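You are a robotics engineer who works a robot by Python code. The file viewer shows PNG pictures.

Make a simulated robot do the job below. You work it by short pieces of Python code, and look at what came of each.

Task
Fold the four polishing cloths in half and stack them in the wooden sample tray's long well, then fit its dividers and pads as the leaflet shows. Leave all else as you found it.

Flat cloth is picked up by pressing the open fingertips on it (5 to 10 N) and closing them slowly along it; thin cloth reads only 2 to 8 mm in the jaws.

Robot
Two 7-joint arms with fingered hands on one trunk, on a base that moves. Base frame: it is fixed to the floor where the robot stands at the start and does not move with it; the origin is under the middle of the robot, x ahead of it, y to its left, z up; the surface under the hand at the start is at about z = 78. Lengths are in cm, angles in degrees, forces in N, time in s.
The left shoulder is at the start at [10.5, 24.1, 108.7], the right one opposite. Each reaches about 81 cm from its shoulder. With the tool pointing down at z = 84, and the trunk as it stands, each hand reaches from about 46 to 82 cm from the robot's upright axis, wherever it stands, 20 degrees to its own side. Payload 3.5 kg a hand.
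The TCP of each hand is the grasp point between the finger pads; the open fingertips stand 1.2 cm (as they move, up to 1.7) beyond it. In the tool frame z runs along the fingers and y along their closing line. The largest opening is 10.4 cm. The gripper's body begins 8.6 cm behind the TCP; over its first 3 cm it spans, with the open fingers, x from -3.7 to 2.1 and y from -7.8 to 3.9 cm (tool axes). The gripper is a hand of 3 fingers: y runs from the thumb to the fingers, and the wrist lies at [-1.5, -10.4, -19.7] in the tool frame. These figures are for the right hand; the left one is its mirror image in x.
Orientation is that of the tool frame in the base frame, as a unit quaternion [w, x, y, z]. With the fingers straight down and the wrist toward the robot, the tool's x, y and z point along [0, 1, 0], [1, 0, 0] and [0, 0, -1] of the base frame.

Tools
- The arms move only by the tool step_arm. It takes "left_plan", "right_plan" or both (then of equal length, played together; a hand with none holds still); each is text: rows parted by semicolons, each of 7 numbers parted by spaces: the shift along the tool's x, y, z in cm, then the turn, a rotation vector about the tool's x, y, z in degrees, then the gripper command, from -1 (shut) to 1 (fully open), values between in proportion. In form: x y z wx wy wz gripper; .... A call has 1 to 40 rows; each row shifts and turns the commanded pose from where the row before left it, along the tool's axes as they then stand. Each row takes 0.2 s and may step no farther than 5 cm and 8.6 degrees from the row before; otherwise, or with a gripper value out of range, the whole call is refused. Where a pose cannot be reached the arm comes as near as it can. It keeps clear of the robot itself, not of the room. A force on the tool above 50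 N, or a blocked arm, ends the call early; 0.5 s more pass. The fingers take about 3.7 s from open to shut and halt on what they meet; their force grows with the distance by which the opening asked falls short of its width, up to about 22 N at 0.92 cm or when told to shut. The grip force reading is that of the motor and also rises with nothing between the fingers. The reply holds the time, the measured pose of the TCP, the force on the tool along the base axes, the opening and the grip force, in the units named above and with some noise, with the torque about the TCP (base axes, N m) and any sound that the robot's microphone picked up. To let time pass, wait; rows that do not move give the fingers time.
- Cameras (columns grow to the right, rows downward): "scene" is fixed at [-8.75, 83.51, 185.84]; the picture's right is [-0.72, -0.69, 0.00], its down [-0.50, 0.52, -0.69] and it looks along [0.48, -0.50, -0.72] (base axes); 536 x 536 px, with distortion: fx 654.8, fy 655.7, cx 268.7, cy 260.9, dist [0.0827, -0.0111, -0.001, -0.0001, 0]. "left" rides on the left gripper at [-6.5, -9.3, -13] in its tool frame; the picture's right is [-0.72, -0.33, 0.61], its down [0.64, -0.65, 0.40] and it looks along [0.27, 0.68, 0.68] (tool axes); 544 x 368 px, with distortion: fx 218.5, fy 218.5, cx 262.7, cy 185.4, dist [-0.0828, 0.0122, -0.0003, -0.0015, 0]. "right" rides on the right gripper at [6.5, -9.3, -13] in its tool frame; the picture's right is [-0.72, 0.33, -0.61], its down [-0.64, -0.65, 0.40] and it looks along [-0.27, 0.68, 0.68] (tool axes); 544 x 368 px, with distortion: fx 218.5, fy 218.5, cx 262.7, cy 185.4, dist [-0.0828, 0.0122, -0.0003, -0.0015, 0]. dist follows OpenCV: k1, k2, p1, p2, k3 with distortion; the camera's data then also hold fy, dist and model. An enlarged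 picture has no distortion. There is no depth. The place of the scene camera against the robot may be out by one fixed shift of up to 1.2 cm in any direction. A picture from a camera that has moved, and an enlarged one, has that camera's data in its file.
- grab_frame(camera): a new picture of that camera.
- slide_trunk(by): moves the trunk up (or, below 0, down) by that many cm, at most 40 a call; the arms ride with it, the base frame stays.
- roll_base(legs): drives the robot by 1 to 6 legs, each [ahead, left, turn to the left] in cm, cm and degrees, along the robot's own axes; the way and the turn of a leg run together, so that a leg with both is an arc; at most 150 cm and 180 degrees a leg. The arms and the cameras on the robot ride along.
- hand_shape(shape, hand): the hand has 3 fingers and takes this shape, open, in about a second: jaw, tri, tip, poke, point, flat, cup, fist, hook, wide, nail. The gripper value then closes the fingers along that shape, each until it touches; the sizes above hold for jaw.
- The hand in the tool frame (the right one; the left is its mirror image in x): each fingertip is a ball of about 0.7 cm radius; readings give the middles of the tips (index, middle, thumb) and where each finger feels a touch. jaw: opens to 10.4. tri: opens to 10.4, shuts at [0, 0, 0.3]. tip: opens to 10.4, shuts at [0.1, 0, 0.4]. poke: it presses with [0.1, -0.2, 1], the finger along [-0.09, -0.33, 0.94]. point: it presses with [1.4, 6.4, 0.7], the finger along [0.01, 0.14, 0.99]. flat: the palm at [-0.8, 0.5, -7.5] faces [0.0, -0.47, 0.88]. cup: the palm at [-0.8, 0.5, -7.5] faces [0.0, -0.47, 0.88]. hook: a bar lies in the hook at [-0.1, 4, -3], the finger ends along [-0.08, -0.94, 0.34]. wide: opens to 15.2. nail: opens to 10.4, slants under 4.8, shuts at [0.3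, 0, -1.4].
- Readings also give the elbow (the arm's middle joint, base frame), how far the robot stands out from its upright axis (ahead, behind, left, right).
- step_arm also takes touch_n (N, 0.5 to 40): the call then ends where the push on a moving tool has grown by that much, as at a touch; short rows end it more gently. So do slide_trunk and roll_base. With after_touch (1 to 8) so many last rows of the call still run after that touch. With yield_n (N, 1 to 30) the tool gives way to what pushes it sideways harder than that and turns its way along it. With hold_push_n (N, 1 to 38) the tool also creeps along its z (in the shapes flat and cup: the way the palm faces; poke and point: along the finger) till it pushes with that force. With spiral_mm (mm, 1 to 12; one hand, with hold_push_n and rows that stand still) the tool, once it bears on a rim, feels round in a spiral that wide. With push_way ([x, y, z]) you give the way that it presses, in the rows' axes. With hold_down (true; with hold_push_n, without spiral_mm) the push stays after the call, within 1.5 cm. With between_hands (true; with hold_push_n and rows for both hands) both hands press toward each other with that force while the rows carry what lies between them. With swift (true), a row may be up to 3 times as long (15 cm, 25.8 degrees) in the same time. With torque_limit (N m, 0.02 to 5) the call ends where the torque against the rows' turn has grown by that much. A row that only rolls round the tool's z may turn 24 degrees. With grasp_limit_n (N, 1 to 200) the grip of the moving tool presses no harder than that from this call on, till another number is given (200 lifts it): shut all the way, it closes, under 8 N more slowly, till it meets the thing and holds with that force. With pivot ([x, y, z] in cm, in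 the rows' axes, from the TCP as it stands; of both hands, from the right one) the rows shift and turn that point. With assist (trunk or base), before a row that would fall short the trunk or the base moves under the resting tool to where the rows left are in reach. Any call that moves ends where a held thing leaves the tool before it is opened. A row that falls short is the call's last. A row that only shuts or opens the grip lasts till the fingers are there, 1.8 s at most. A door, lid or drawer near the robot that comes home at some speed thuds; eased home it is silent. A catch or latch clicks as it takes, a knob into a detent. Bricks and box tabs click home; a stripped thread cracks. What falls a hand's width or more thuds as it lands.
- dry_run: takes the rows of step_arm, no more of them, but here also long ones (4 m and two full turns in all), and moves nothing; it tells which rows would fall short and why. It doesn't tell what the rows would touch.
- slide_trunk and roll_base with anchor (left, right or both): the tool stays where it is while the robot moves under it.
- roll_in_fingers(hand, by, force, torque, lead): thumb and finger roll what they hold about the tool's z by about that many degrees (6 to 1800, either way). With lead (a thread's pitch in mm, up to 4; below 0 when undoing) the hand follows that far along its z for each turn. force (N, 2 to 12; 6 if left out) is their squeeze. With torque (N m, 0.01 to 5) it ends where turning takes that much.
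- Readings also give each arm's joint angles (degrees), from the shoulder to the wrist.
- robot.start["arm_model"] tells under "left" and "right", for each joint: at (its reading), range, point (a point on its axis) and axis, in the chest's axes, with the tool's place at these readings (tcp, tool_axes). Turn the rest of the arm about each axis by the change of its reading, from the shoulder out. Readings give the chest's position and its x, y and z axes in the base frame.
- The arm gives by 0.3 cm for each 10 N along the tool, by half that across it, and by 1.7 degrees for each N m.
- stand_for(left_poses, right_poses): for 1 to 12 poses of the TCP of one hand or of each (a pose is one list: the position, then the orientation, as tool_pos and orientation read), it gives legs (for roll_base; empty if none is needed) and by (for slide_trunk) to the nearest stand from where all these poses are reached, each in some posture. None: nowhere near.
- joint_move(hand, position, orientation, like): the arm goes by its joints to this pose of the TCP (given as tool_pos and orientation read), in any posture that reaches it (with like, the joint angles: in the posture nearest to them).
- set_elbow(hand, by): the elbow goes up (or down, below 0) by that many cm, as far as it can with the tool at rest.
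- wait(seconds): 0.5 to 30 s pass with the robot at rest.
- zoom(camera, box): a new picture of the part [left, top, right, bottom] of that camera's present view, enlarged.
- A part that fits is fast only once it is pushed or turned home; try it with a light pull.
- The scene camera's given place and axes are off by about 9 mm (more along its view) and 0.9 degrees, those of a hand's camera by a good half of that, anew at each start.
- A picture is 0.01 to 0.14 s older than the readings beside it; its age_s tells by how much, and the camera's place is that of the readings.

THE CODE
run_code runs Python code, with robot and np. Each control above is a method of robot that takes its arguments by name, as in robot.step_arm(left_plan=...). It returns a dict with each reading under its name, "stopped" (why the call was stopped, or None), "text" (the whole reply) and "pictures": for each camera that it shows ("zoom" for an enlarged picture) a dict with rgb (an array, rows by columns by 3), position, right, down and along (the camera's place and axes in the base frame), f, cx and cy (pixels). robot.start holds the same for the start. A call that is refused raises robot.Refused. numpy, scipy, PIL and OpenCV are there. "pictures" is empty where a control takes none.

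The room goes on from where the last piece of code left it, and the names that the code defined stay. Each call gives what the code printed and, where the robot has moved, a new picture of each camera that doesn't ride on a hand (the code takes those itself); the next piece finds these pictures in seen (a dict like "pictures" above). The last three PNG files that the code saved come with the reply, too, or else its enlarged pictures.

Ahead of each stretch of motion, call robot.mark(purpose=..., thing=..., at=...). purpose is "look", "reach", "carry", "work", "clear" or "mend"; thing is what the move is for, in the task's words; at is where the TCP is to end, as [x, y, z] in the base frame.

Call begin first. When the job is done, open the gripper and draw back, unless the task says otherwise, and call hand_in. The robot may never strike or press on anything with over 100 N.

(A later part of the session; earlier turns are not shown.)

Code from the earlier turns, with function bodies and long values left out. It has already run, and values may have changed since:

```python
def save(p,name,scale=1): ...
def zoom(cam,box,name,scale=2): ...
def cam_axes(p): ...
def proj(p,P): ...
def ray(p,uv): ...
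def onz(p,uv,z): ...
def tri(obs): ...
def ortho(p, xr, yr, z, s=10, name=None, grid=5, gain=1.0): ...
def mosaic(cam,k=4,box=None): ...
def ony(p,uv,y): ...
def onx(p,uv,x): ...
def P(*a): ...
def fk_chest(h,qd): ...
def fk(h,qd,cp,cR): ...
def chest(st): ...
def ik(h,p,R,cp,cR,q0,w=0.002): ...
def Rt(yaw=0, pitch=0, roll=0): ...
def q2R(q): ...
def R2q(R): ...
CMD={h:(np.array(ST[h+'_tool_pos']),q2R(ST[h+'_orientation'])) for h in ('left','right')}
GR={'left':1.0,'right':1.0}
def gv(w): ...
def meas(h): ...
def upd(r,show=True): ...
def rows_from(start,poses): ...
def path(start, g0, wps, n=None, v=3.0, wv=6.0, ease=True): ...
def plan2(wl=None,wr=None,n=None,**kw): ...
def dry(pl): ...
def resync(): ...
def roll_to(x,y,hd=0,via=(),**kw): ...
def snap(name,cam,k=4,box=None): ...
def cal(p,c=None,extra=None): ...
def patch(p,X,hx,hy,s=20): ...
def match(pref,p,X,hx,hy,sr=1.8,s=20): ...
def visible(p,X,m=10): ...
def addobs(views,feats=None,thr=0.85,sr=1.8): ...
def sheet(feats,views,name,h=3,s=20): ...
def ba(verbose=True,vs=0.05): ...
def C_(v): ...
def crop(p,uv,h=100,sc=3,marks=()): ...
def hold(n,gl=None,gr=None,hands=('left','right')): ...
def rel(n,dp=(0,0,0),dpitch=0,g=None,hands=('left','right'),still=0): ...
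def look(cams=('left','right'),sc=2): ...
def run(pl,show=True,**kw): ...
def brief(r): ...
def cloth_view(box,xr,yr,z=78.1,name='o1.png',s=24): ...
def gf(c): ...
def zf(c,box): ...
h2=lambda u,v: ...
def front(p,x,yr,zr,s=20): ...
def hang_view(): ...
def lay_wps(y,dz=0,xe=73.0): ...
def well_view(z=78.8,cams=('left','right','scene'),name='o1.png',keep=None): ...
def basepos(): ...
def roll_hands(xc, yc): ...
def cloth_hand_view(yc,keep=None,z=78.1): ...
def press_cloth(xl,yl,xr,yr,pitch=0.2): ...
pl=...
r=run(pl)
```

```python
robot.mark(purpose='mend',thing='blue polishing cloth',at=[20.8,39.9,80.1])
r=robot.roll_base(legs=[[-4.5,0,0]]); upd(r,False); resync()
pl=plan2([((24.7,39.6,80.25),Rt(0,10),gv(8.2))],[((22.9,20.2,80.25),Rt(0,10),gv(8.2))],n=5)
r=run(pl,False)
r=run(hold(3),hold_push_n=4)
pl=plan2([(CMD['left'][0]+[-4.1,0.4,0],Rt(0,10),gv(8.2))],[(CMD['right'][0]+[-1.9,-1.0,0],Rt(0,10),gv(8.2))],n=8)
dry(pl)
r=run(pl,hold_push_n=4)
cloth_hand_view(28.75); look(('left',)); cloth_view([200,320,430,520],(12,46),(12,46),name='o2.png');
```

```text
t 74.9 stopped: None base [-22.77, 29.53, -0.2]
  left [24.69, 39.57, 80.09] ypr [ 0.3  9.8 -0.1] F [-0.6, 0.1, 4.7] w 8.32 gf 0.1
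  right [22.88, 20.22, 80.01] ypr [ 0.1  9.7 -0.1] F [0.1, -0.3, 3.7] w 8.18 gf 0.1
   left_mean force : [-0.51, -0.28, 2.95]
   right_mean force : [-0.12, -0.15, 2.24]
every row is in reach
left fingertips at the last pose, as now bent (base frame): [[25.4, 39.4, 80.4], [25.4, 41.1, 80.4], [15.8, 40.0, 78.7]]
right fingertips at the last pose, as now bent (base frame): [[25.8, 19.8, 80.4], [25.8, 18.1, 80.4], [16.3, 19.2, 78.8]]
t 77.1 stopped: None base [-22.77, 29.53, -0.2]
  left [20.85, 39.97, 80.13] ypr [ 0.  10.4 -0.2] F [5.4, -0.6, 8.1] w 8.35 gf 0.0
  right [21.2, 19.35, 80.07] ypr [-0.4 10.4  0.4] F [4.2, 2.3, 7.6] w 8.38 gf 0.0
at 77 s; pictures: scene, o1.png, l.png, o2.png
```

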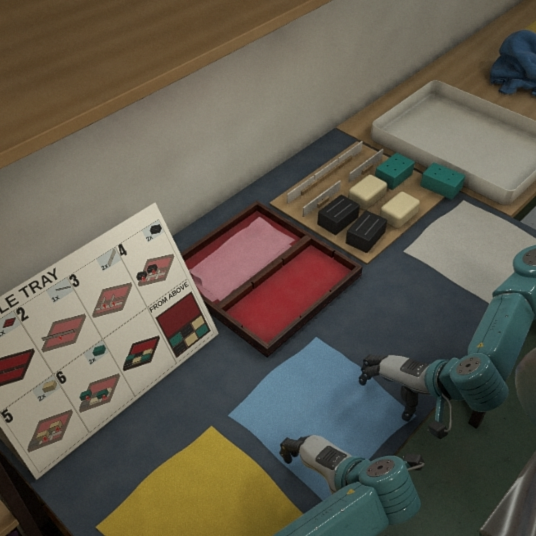

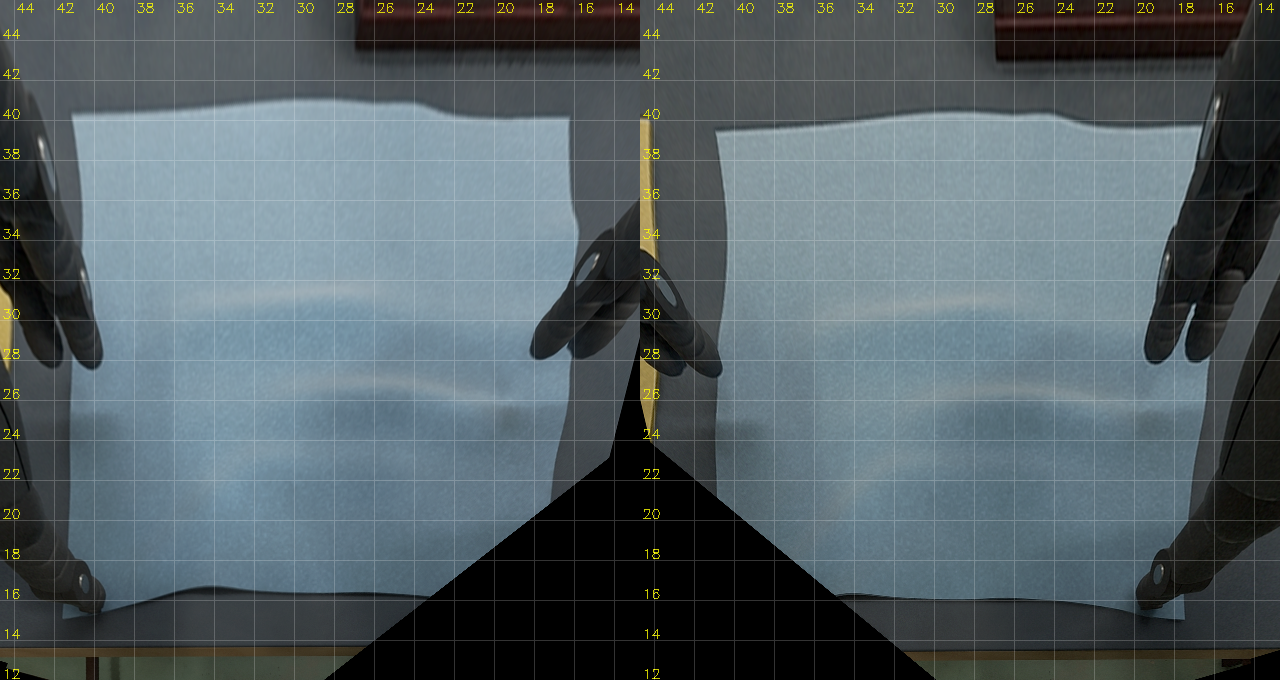

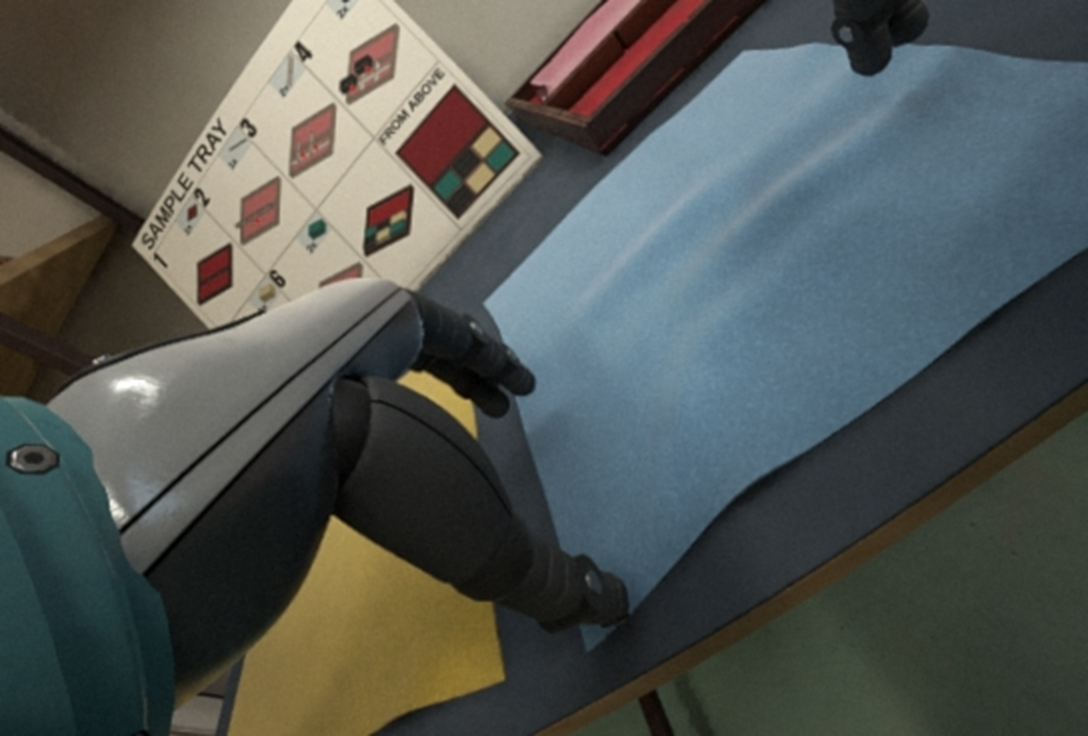

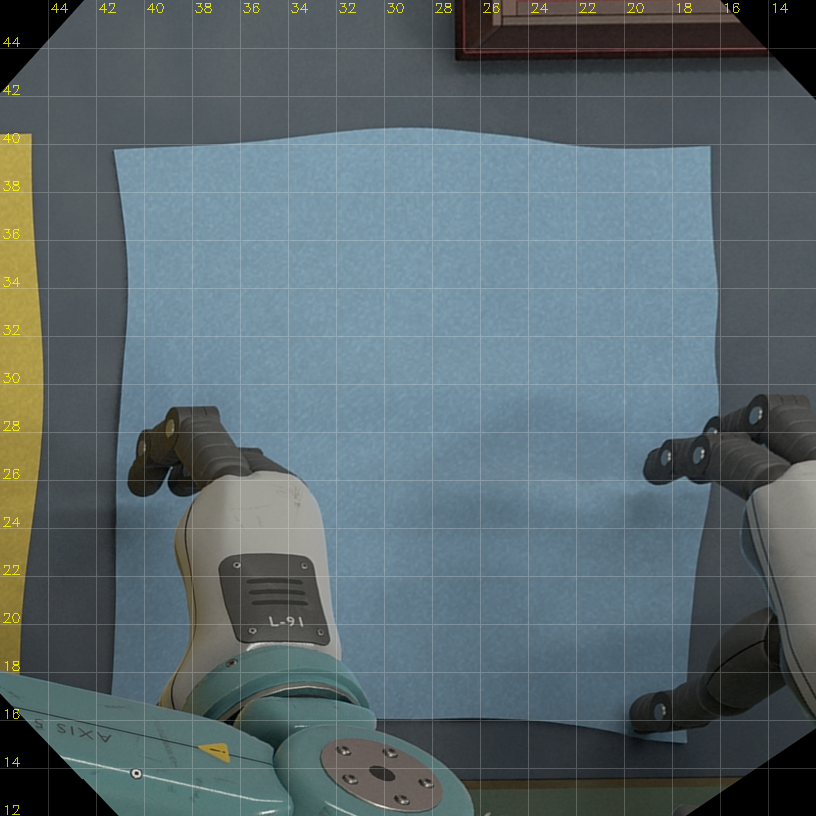

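```python
robot.mark(purpose='reach',thing='blue polishing cloth',at=[27.65,38.1,79.2])
g=gv(3.1)
pl=plan2([((21.3,39.9,81.6),Rt(0,8),gv(7)),((26.5,38.3,81.6),Rt(0,2),g),((27.65,38.1,80.6),Rt(0,0.4),g),((27.65,38.1,79.55),Rt(0,0.4),g)],
         [((21.6,19.3,81.6),Rt(0,8),gv(7)),((26.5,19.3,81.6),Rt(0,2),g),((27.55,19.3,80.6),Rt(0,0.4),g),((27.55,19.3,79.55),Rt(0,0.4),g)],n=14)
r=run(pl)
r=run(hold(3),hold_push_n=7)
for h in('left','right'): print(r[h+'_ft_torque'],r[h+'_fingertips'])
cloth_hand_view(28.75)
```

```text
t 80.6 stopped: None base [-22.77, 29.53, -0.2]
  left [27.46, 38.08, 79.33] ypr [-0.   0.4  0.2] F [0.3, -0.3, 3.2] w 3.07 gf 0.0
  right [27.36, 19.17, 79.29] ypr [ 0.2  0.6 -0.2] F [-0.3, 0.0, 1.2] w 3.07 gf 0.0
t 81.5 stopped: None base [-22.77, 29.53, -0.2]
  left [27.47, 38.07, 79.31] ypr [-0.   0.5  0.3] F [0.0, 0.3, 5.8] w 3.14 gf 0.0
  right [27.36, 19.19, 79.26] ypr [ 0.2  0.6 -0.1] F [-2.0, 0.4, 8.6] w 3.1 gf 0.1
   left_mean force : [-0.31, 0.23, 6.02]
   right_mean force : [-0.96, -0.08, 5.1]
[-0.01, 0.07, -0.02] [[-0.6, 2.22, 0.41], [1.11, 2.26, 0.37], [-0.04, -2.27, 0.34]]
[-0.04, 0.19, -0.06] [[0.57, 2.21, 0.37], [-1.14, 2.3, 0.36], [-0.04, -2.42, 0.3]]
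at 82 s; pictures: scene, o1.png
```

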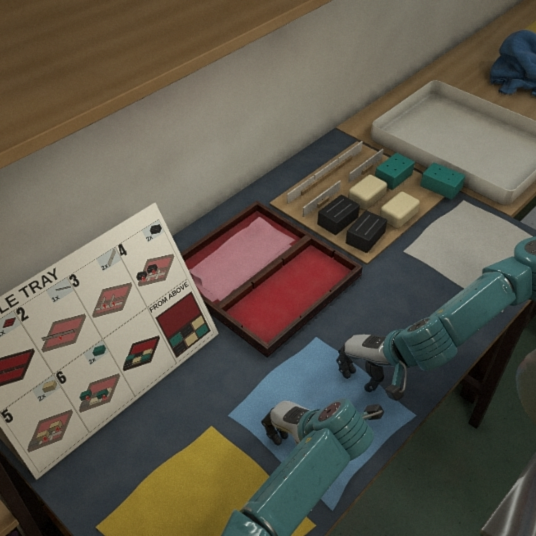

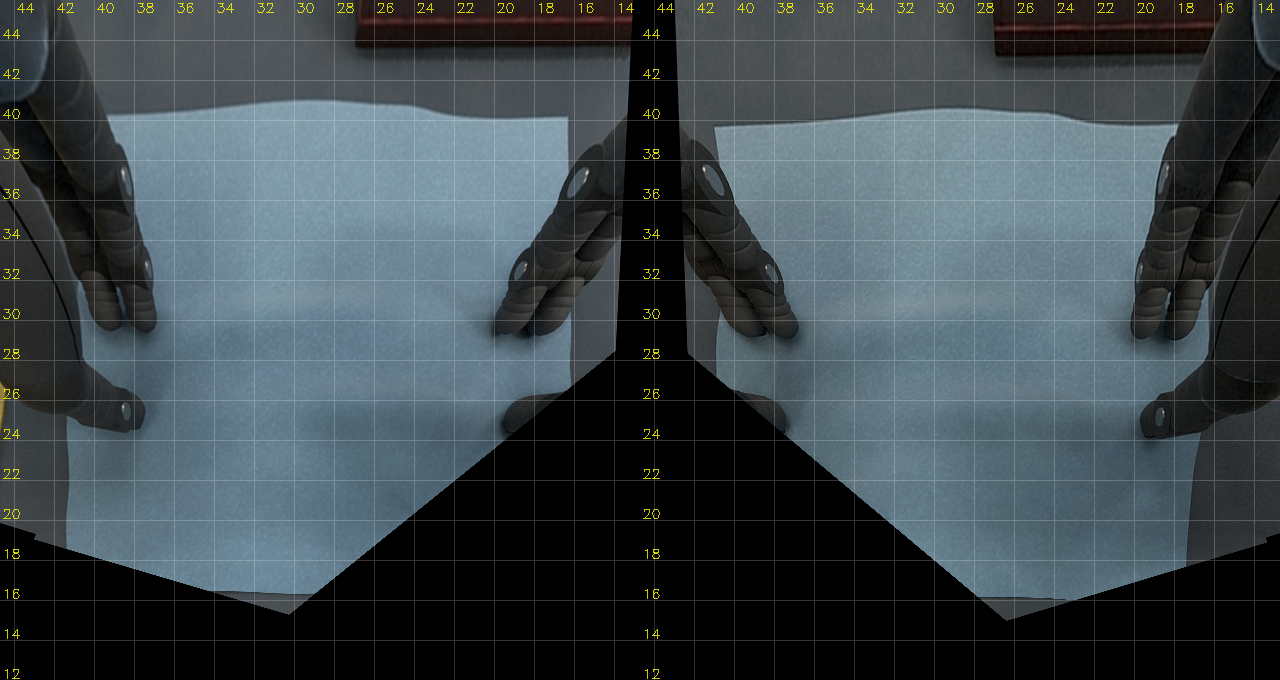

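```python
pl={}
for h,dx,pt in(('left',0.55,0.2),('right',0.7,-0.1)):
    p,R=CMD[h]; R2=Rt(0,pt)
    pl[h]=[(p+d,R2,GR[h]) for d in ([0,0,0.55],[dx,0,0.55],[dx,0,0.1])]
r=run(pl,False)
r=run(hold(2),hold_push_n=7)
for h in('left','right'): print(r[h+'_ft_torque'],r[h+'_fingertips'])
robot.mark(purpose='work',thing='blue polishing cloth',at=[28.0,38.1,79.2])
r=run(rel(8,g=-1,still=2),hold_push_n=7)
for h in('left','right'): print(r[h+'_ft_torque'],r[h+'_fingertips'])
cloth_hand_view(28.75); look()
```

```text
t 83.4 stopped: None base [-22.77, 29.53, -0.2]
  left [28.05, 38.06, 79.34] ypr [ 0.   0.4 -0.2] F [-0.2, 0.7, 8.6] w 3.04 gf 0.0
  right [28.15, 19.18, 79.18] ypr [ 0.2  0.2 -0. ] F [1.4, 0.4, 5.7] w 2.61 gf 1.1
   left_mean force : [0.11, 0.08, 6.1]
   right_mean force : [1.19, 0.49, 5.32]
[0.05, 0.05, 0.01] [[-0.54, 2.22, 0.42], [1.13, 2.25, 0.36], [0.01, -2.35, 0.31]]
[-0.04, -0.05, 0.0] [[0.6, 1.76, 0.36], [-1.08, 2.01, 0.39], [0.0, -1.83, 0.2]]
t 84.7 stopped: stopped in row 2 (left hand): the held thing left the tool; the commanded pose is now the measured one base [-22.78, 29.53, -0.2]
  left [28.06, 38.11, 79.29] ypr [-0.2  0.5 -0.2] F [-0.9, -0.1, 1.9] w 2.21 gf 0.1
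  right [28.12, 19.22, 79.23] ypr [ 0.1  0.1 -0.1] F [0.1, -0.1, 0.2] w 2.01 gf 3.7
   left_mean force : [2.21, -0.46, 3.96]
   right_mean force : [0.32, -0.39, 8.03]
   stopped in row 2 (left hand) : the held thing left the tool; the commanded pose is now the measured one
[0.05, -0.02, 0.01] [[-0.61, 1.85, 0.31], [1.13, 1.66, 0.39], [-0.09, -1.72, 0.14]]
[0.01, 0.04, -0.01] [[0.61, 1.39, 0.27], [-1.13, 1.69, 0.31], [0.0, -1.38, 0.19]]
at 85 s; pictures: scene, o1.png, l.png, r.png
```

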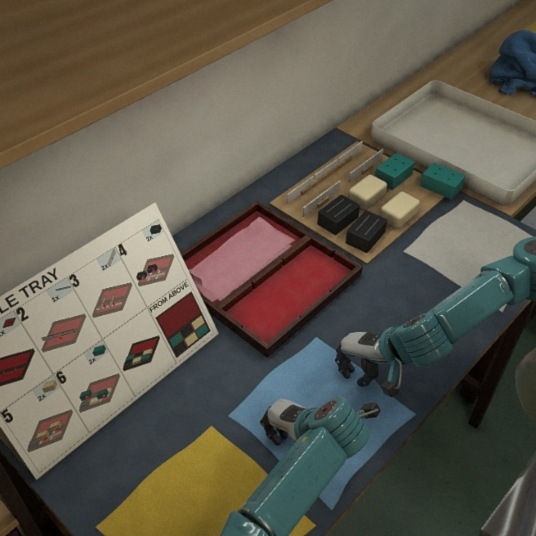

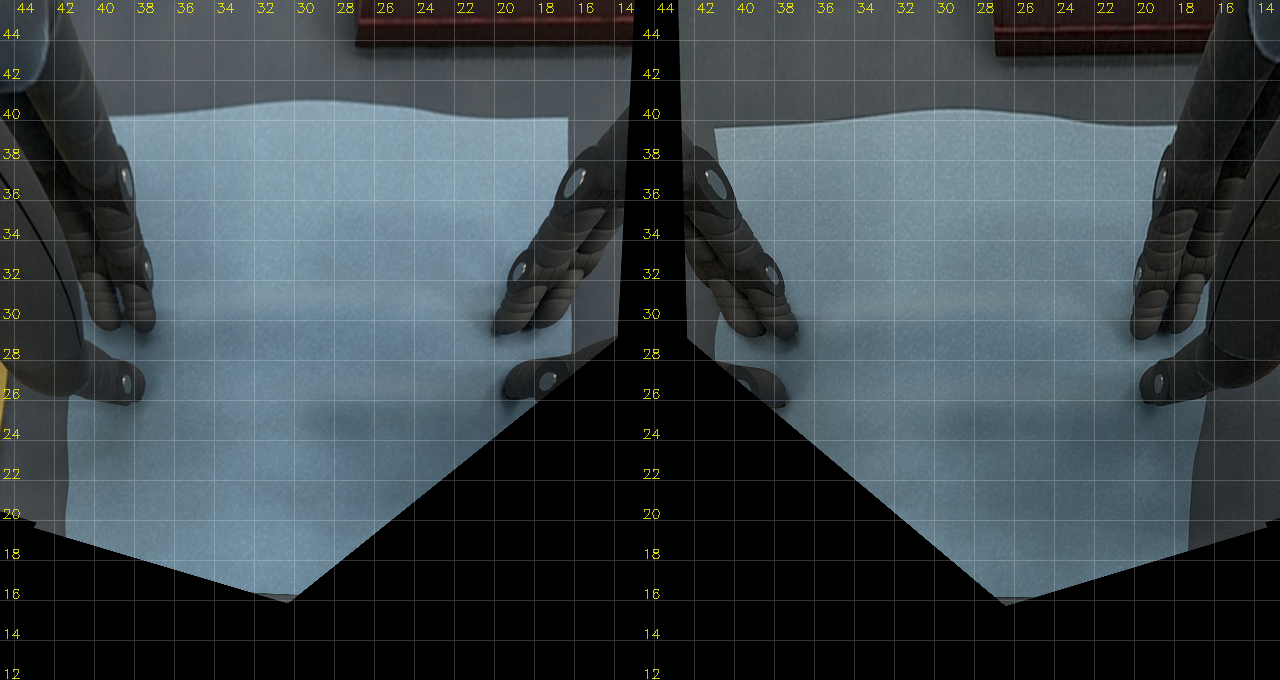

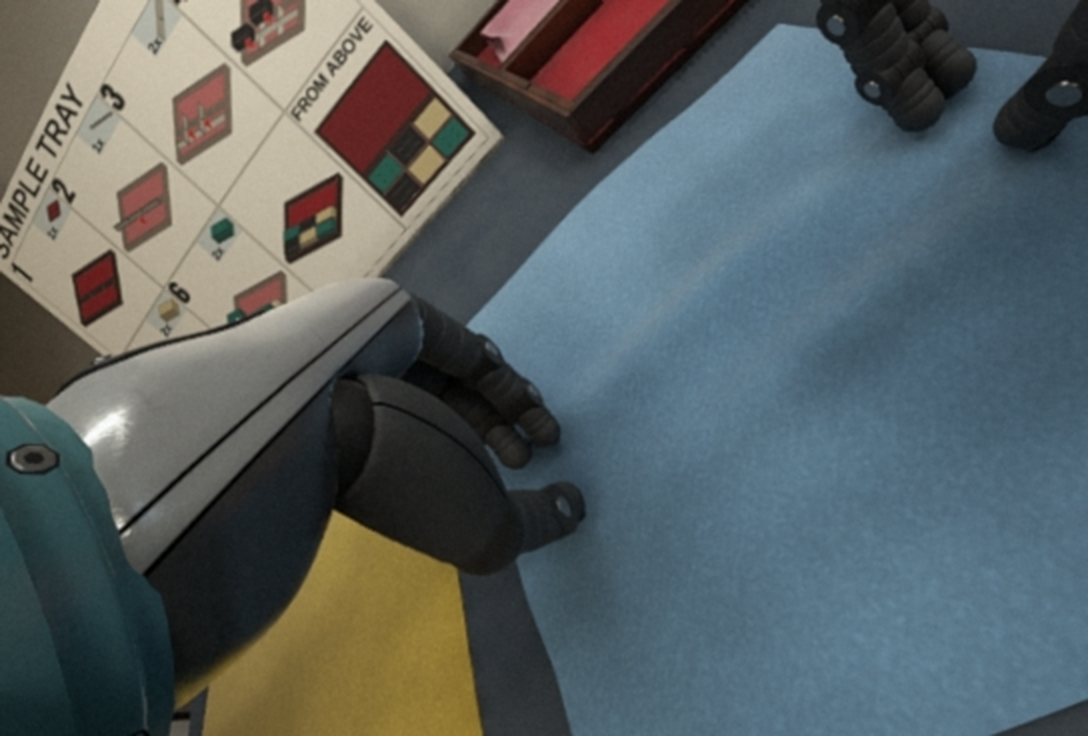

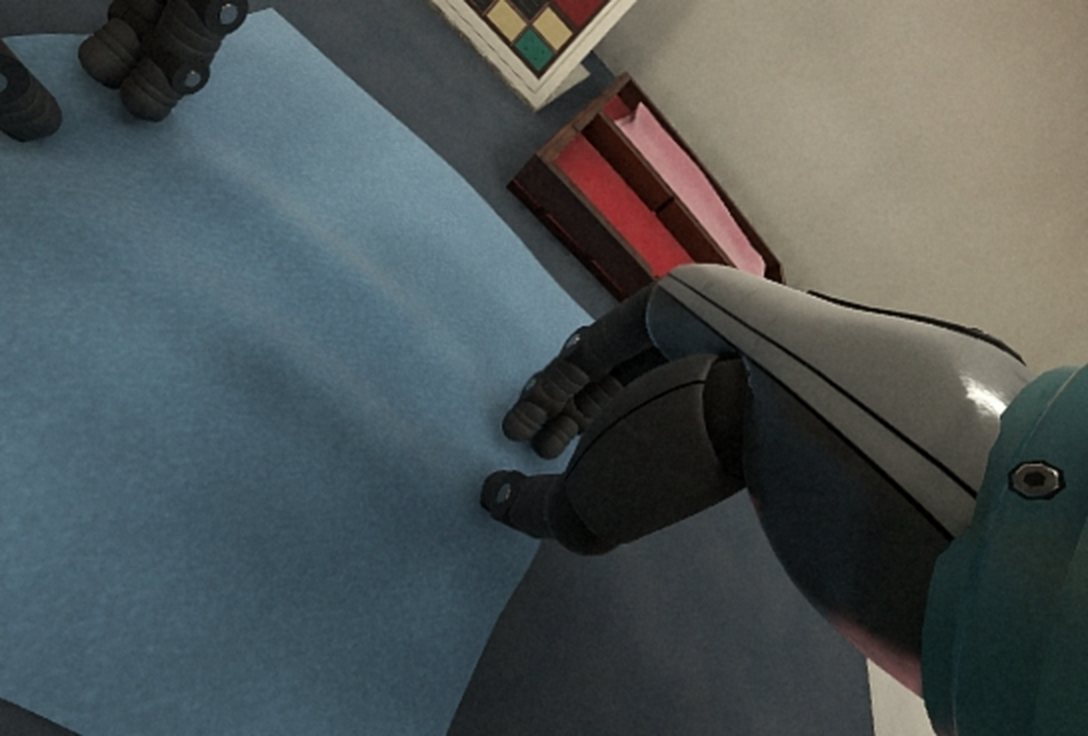

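```python
robot.mark(purpose='mend',thing='blue polishing cloth',at=[28.0,38.1,79.2])
pl={}
for h,x,y in(('left',28.0,38.1),('right',27.95,19.25)):
    R2=Rt(0,0.2)
    pl[h]=[(np.array([x,y,z]),R2,g) for z,g in ((79.9,gv(2.3)),(79.9,gv(4.2)),(79.9,gv(4.2)),(79.9,gv(4.2)),(79.9,gv(4.2)),(79.45,gv(4.2)))]
r=run(pl)
r=run(hold(3),hold_push_n=8)
for h in('left','right'): print(r[h+'_ft_torque'],r[h+'_fingertips'])
robot.mark(purpose='work',thing='blue polishing cloth',at=[28.0,38.1,79.2])
r=run(rel(5,g=gv(2.7)),hold_push_n=8)
for h in('left','right'): print(r[h+'_ft_torque'],r[h+'_fingertips'])
cloth_hand_view(28.75); look()
```

```text
t 86.9 stopped: None base [-22.77, 29.53, -0.2]
  left [28.09, 38.12, 79.4] ypr [-0.   0.2  0.3] F [0.1, -0.3, 1.0] w 4.19 gf 0.1
  right [28.0, 19.21, 79.4] ypr [ 0.1  0.1 -0.1] F [-0.2, 0.1, 0.4] w 4.06 gf 0.0
t 87.8 stopped: None base [-22.78, 29.53, -0.2]
  left [28.1, 38.11, 79.29] ypr [-0.   0.5  0.2] F [0.2, 0.8, 7.6] w 4.29 gf 0.0
  right [28.04, 19.23, 79.22] ypr [ 0.2  0.3 -0. ] F [-0.9, -1.4, 10.1] w 4.16 gf 0.0
   left_mean force : [0.34, 0.39, 5.07]
   right_mean force : [-0.58, -0.52, 5.76]
[0.06, -0.02, 0.01] [[-0.61, 2.89, 0.43], [1.14, 2.78, 0.37], [-0.01, -2.89, 0.33]]
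[-0.03, 0.11, -0.05] [[0.62, 2.61, 0.42], [-1.09, 2.74, 0.39], [-0.01, -2.8, 0.3]]
t 90.0 stopped: None base [-22.77, 29.53, -0.2]
  left [28.34, 38.07, 79.29] ypr [-0.2  0.9  0.2] F [4.0, -0.7, 7.5] w 2.84 gf 3.5
  right [28.27, 19.25, 79.19] ypr [ 0.2  0.6 -0. ] F [3.5, 0.9, 8.8] w 2.61 gf 0.1
   left_mean force : [3.78, -0.22, 7.4]
   right_mean force : [2.04, 0.87, 7.28]
[0.08, -0.24, -0.05] [[-0.63, 1.85, 0.26], [1.17, 2.4, 0.42], [0.04, -1.73, 0.19]]
[-0.02, -0.04, -0.03] [[0.58, 1.87, 0.39], [-1.09, 2.23, 0.48], [-0.01, -1.64, 0.17]]
at 90 s; pictures: scene, o1.png, l.png, r.png
```

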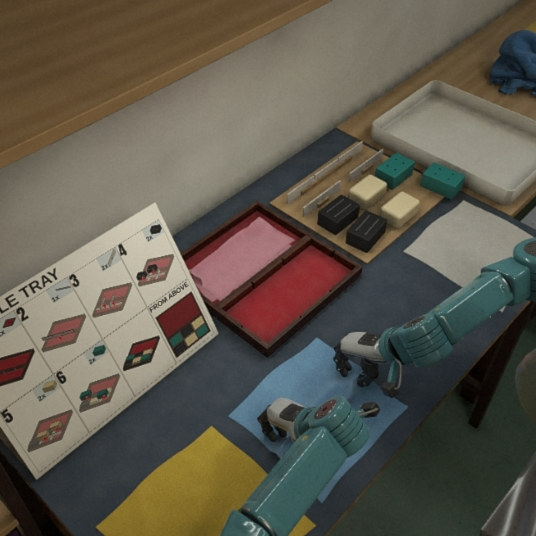

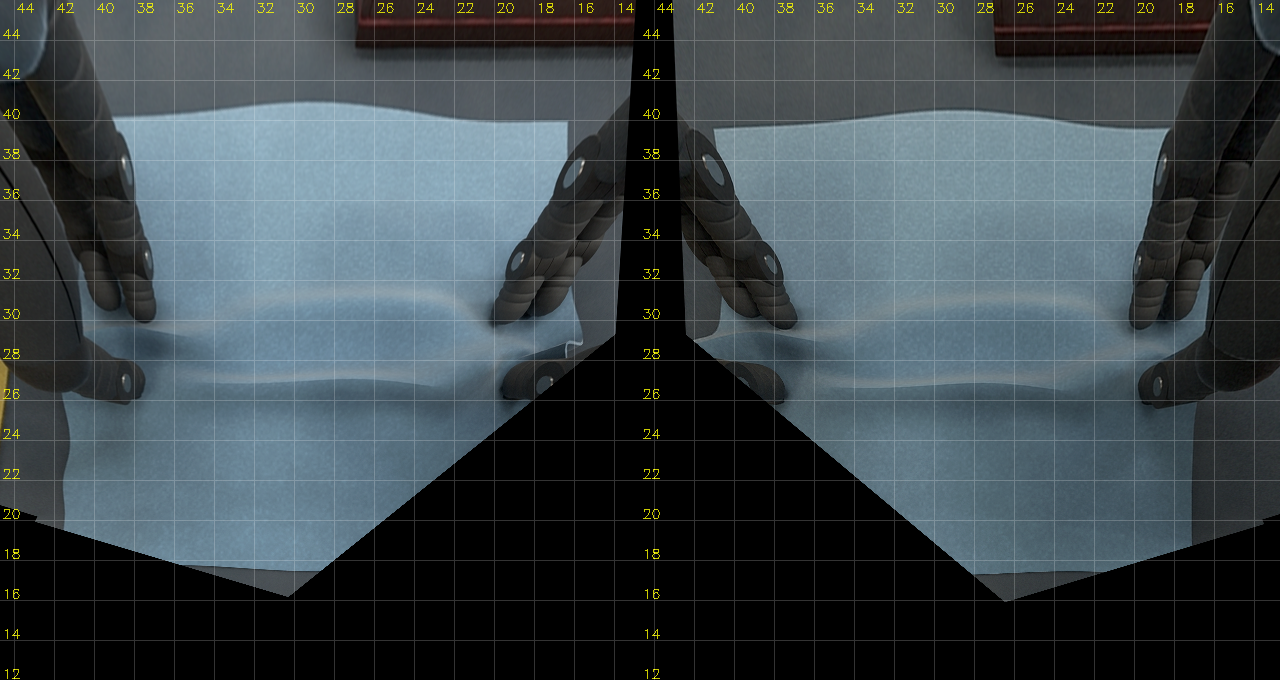

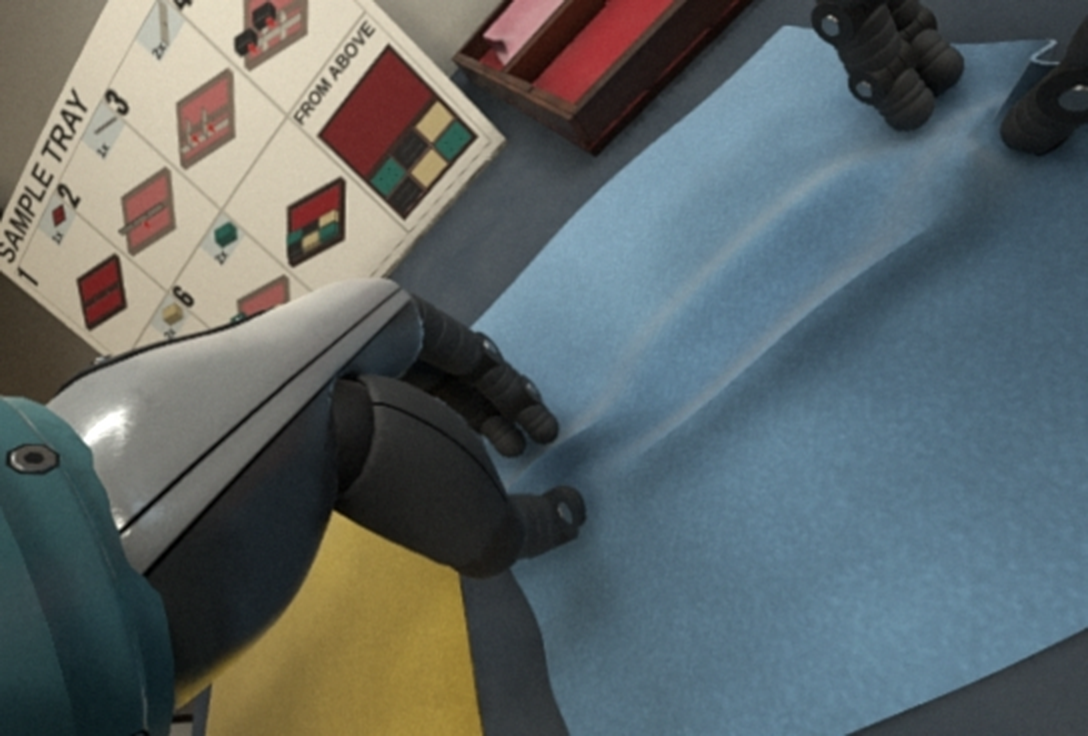

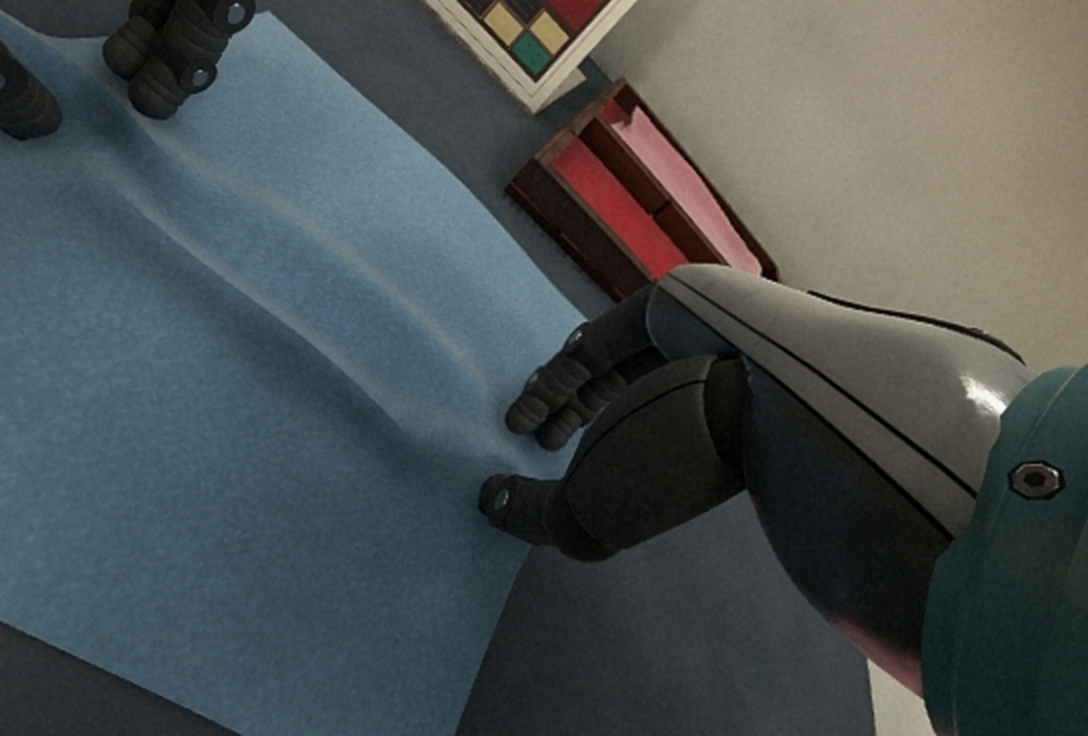

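```python
r=run(rel(6,g=-1,still=2),hold_push_n=7)
for h in('left','right'): print(r[h+'_ft_torque'],r[h+'_fingertips'])
cloth_hand_view(28.75)
zoom('left',[404,0,544,95],'z1.png'); zoom('right',[0,0,140,95],'z2.png');
```

```text
t 92.9 stopped: None base [-22.78, 29.53, -0.2]
  left [28.16, 37.99, 79.23] ypr [0.  0.6 0. ] F [2.0, -1.1, 7.8] w 0.53 gf 22.2
  right [28.05, 19.29, 79.2] ypr [0.2 0.5 0.2] F [-1.3, 0.3, 8.2] w 0.79 gf 21.5
   left_mean force : [2.8, 0.05, 6.98]
   right_mean force : [0.45, 0.81, 7.21]
[-0.02, -0.06, 0.01] [[-0.43, 0.87, 0.3], [1.06, 0.64, 0.36], [0.03, -0.43, 0.14]]
[-0.05, -0.07, -0.05] [[0.85, 0.88, 0.36], [-1.02, 0.99, 0.21], [0.15, -0.38, -0.02]]
at 93 s; pictures: scene, o1.png, z1.png, z2.png
```

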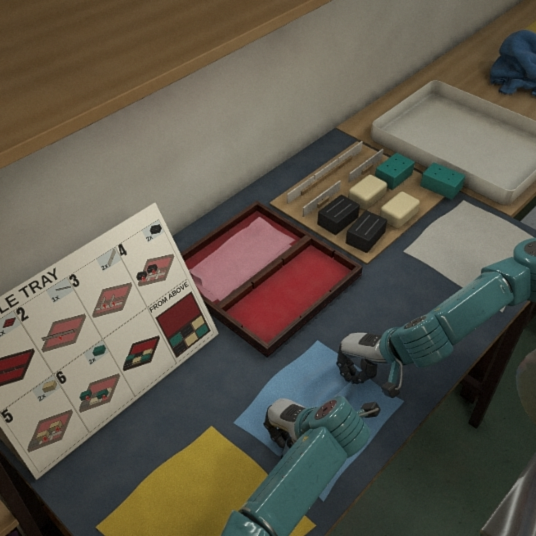

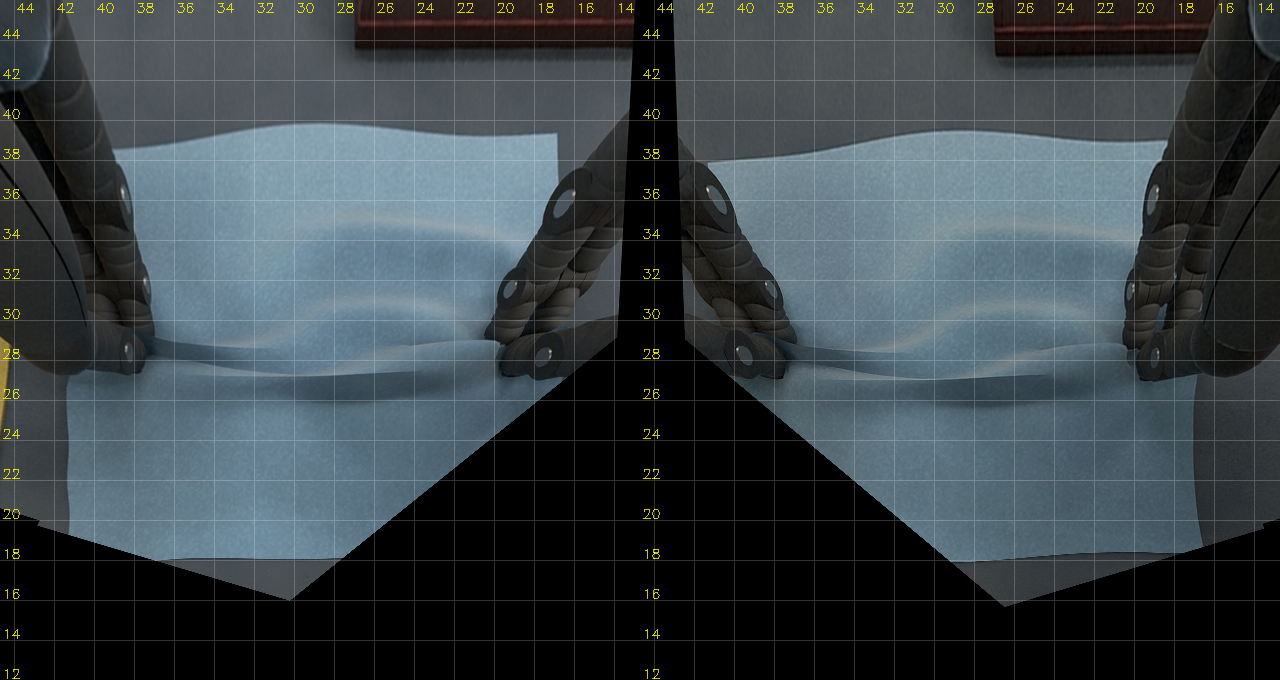

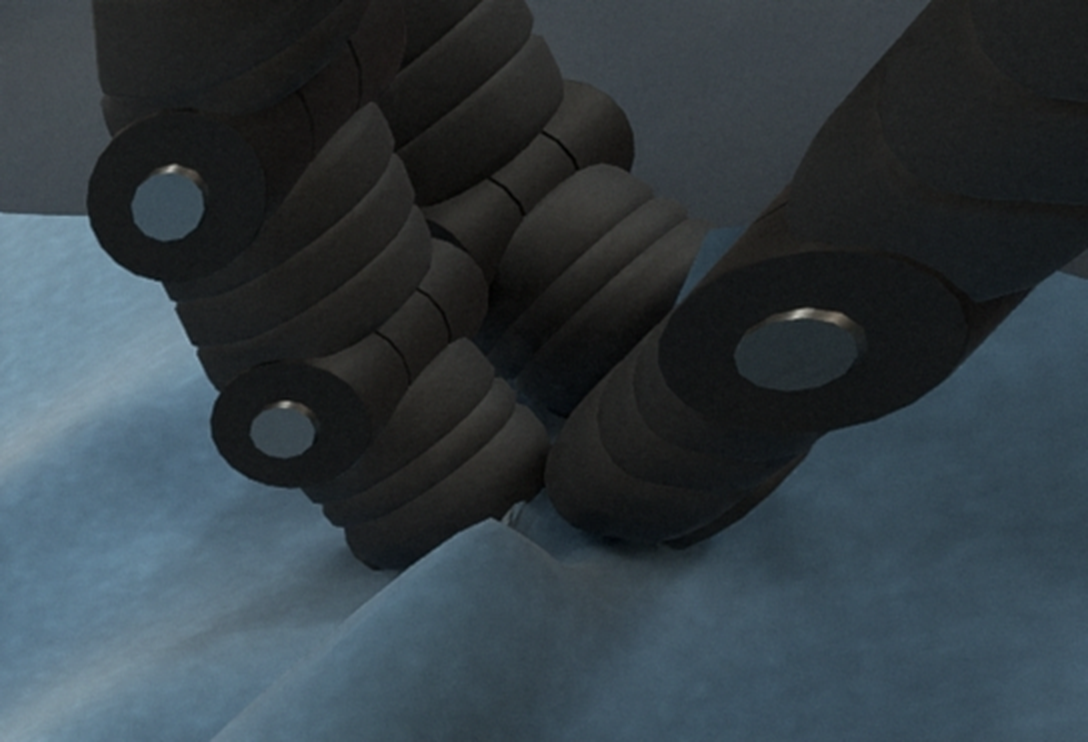

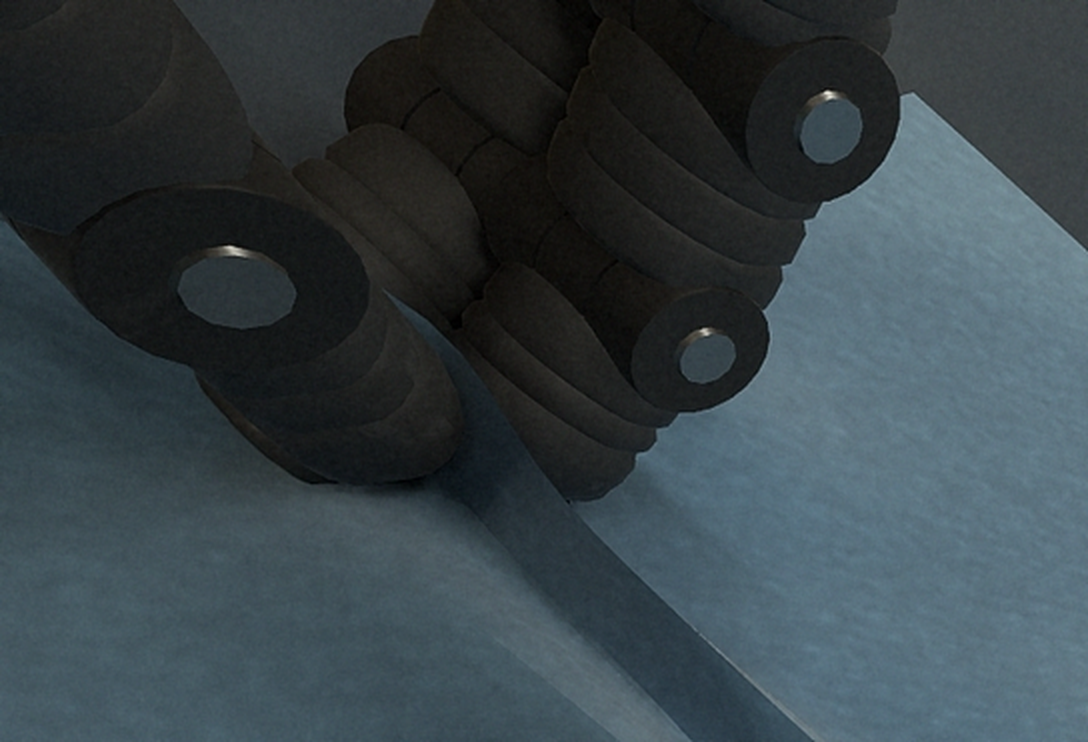

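```python
pl=plan2([(CMD['left'][0]+[0,0.1,3.5],Rt(),-1)],[(CMD['right'][0]+[0,-0.1,3.5],Rt(),-1)],n=5)
r=run(pl); look()
```

```text
t 94.6 stopped: None base [-22.77, 29.53, -0.2]
  left [28.15, 38.17, 82.34] ypr [ 0.2 -0.4  0.1] F [-0.1, -0.9, -0.1] w 0.07 gf 21.9
  right [27.98, 19.18, 82.35] ypr [ 0.2 -0.2 -0.4] F [-0.2, 1.4, -0.1] w 0.43 gf 21.9
at 95 s; pictures: scene, l.png, r.png
```

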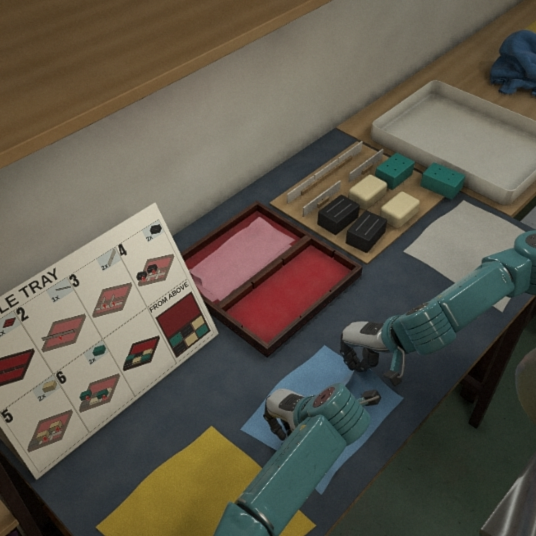

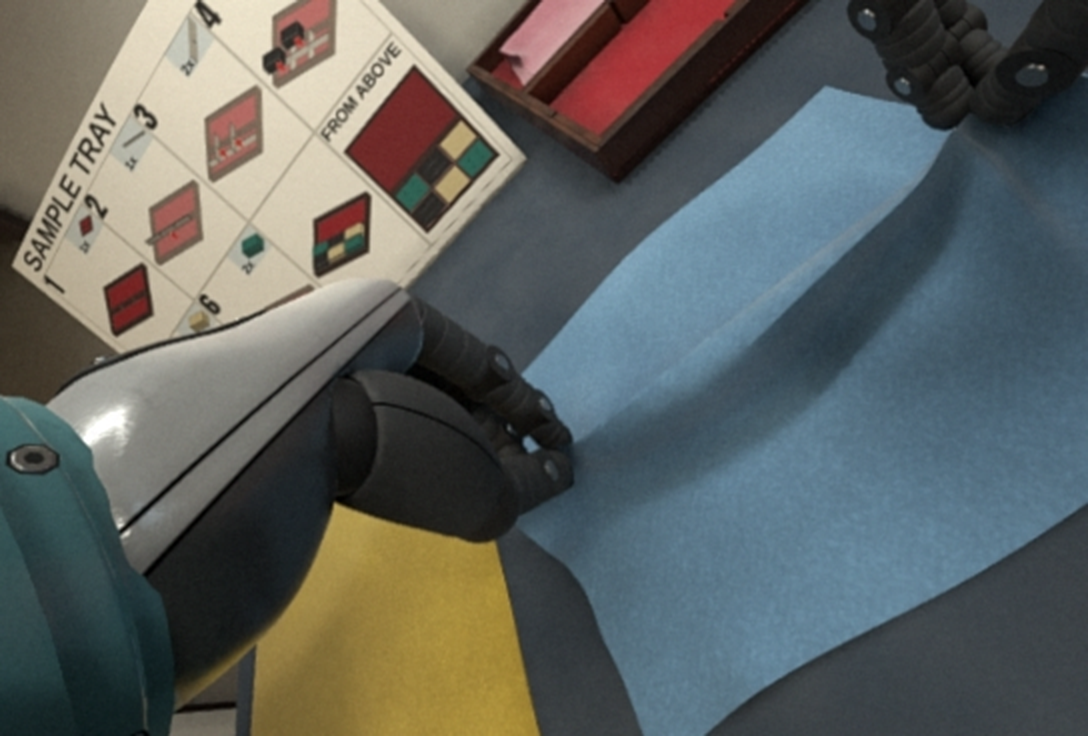

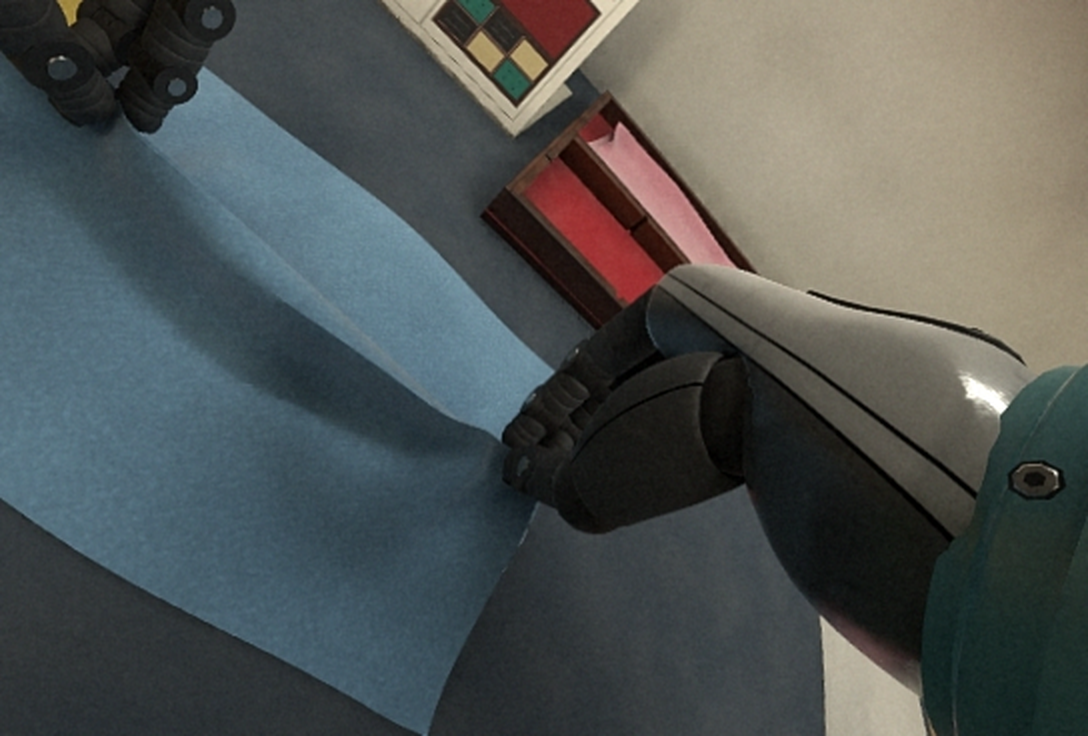

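```python
b=basepos()
pl=plan2([((b[0]+49,38.05,96),Rt(),-1)],[((b[0]+49,19.3,96),Rt(),-1)],n=10)
r=run(pl)
look()
```

```text
t 97.1 stopped: None base [-22.77, 29.53, -0.2]
  left [25.77, 38.06, 96.02] ypr [ 0.2 -0.4  0.1] F [0.0, -0.8, -0.2] w 0.03 gf 22.3
  right [25.84, 19.21, 95.94] ypr [-0.2 -0.   0.3] F [0.2, 0.3, -0.4] w 0.43 gf 22.1
at 98 s; pictures: scene, l.png, r.png
```

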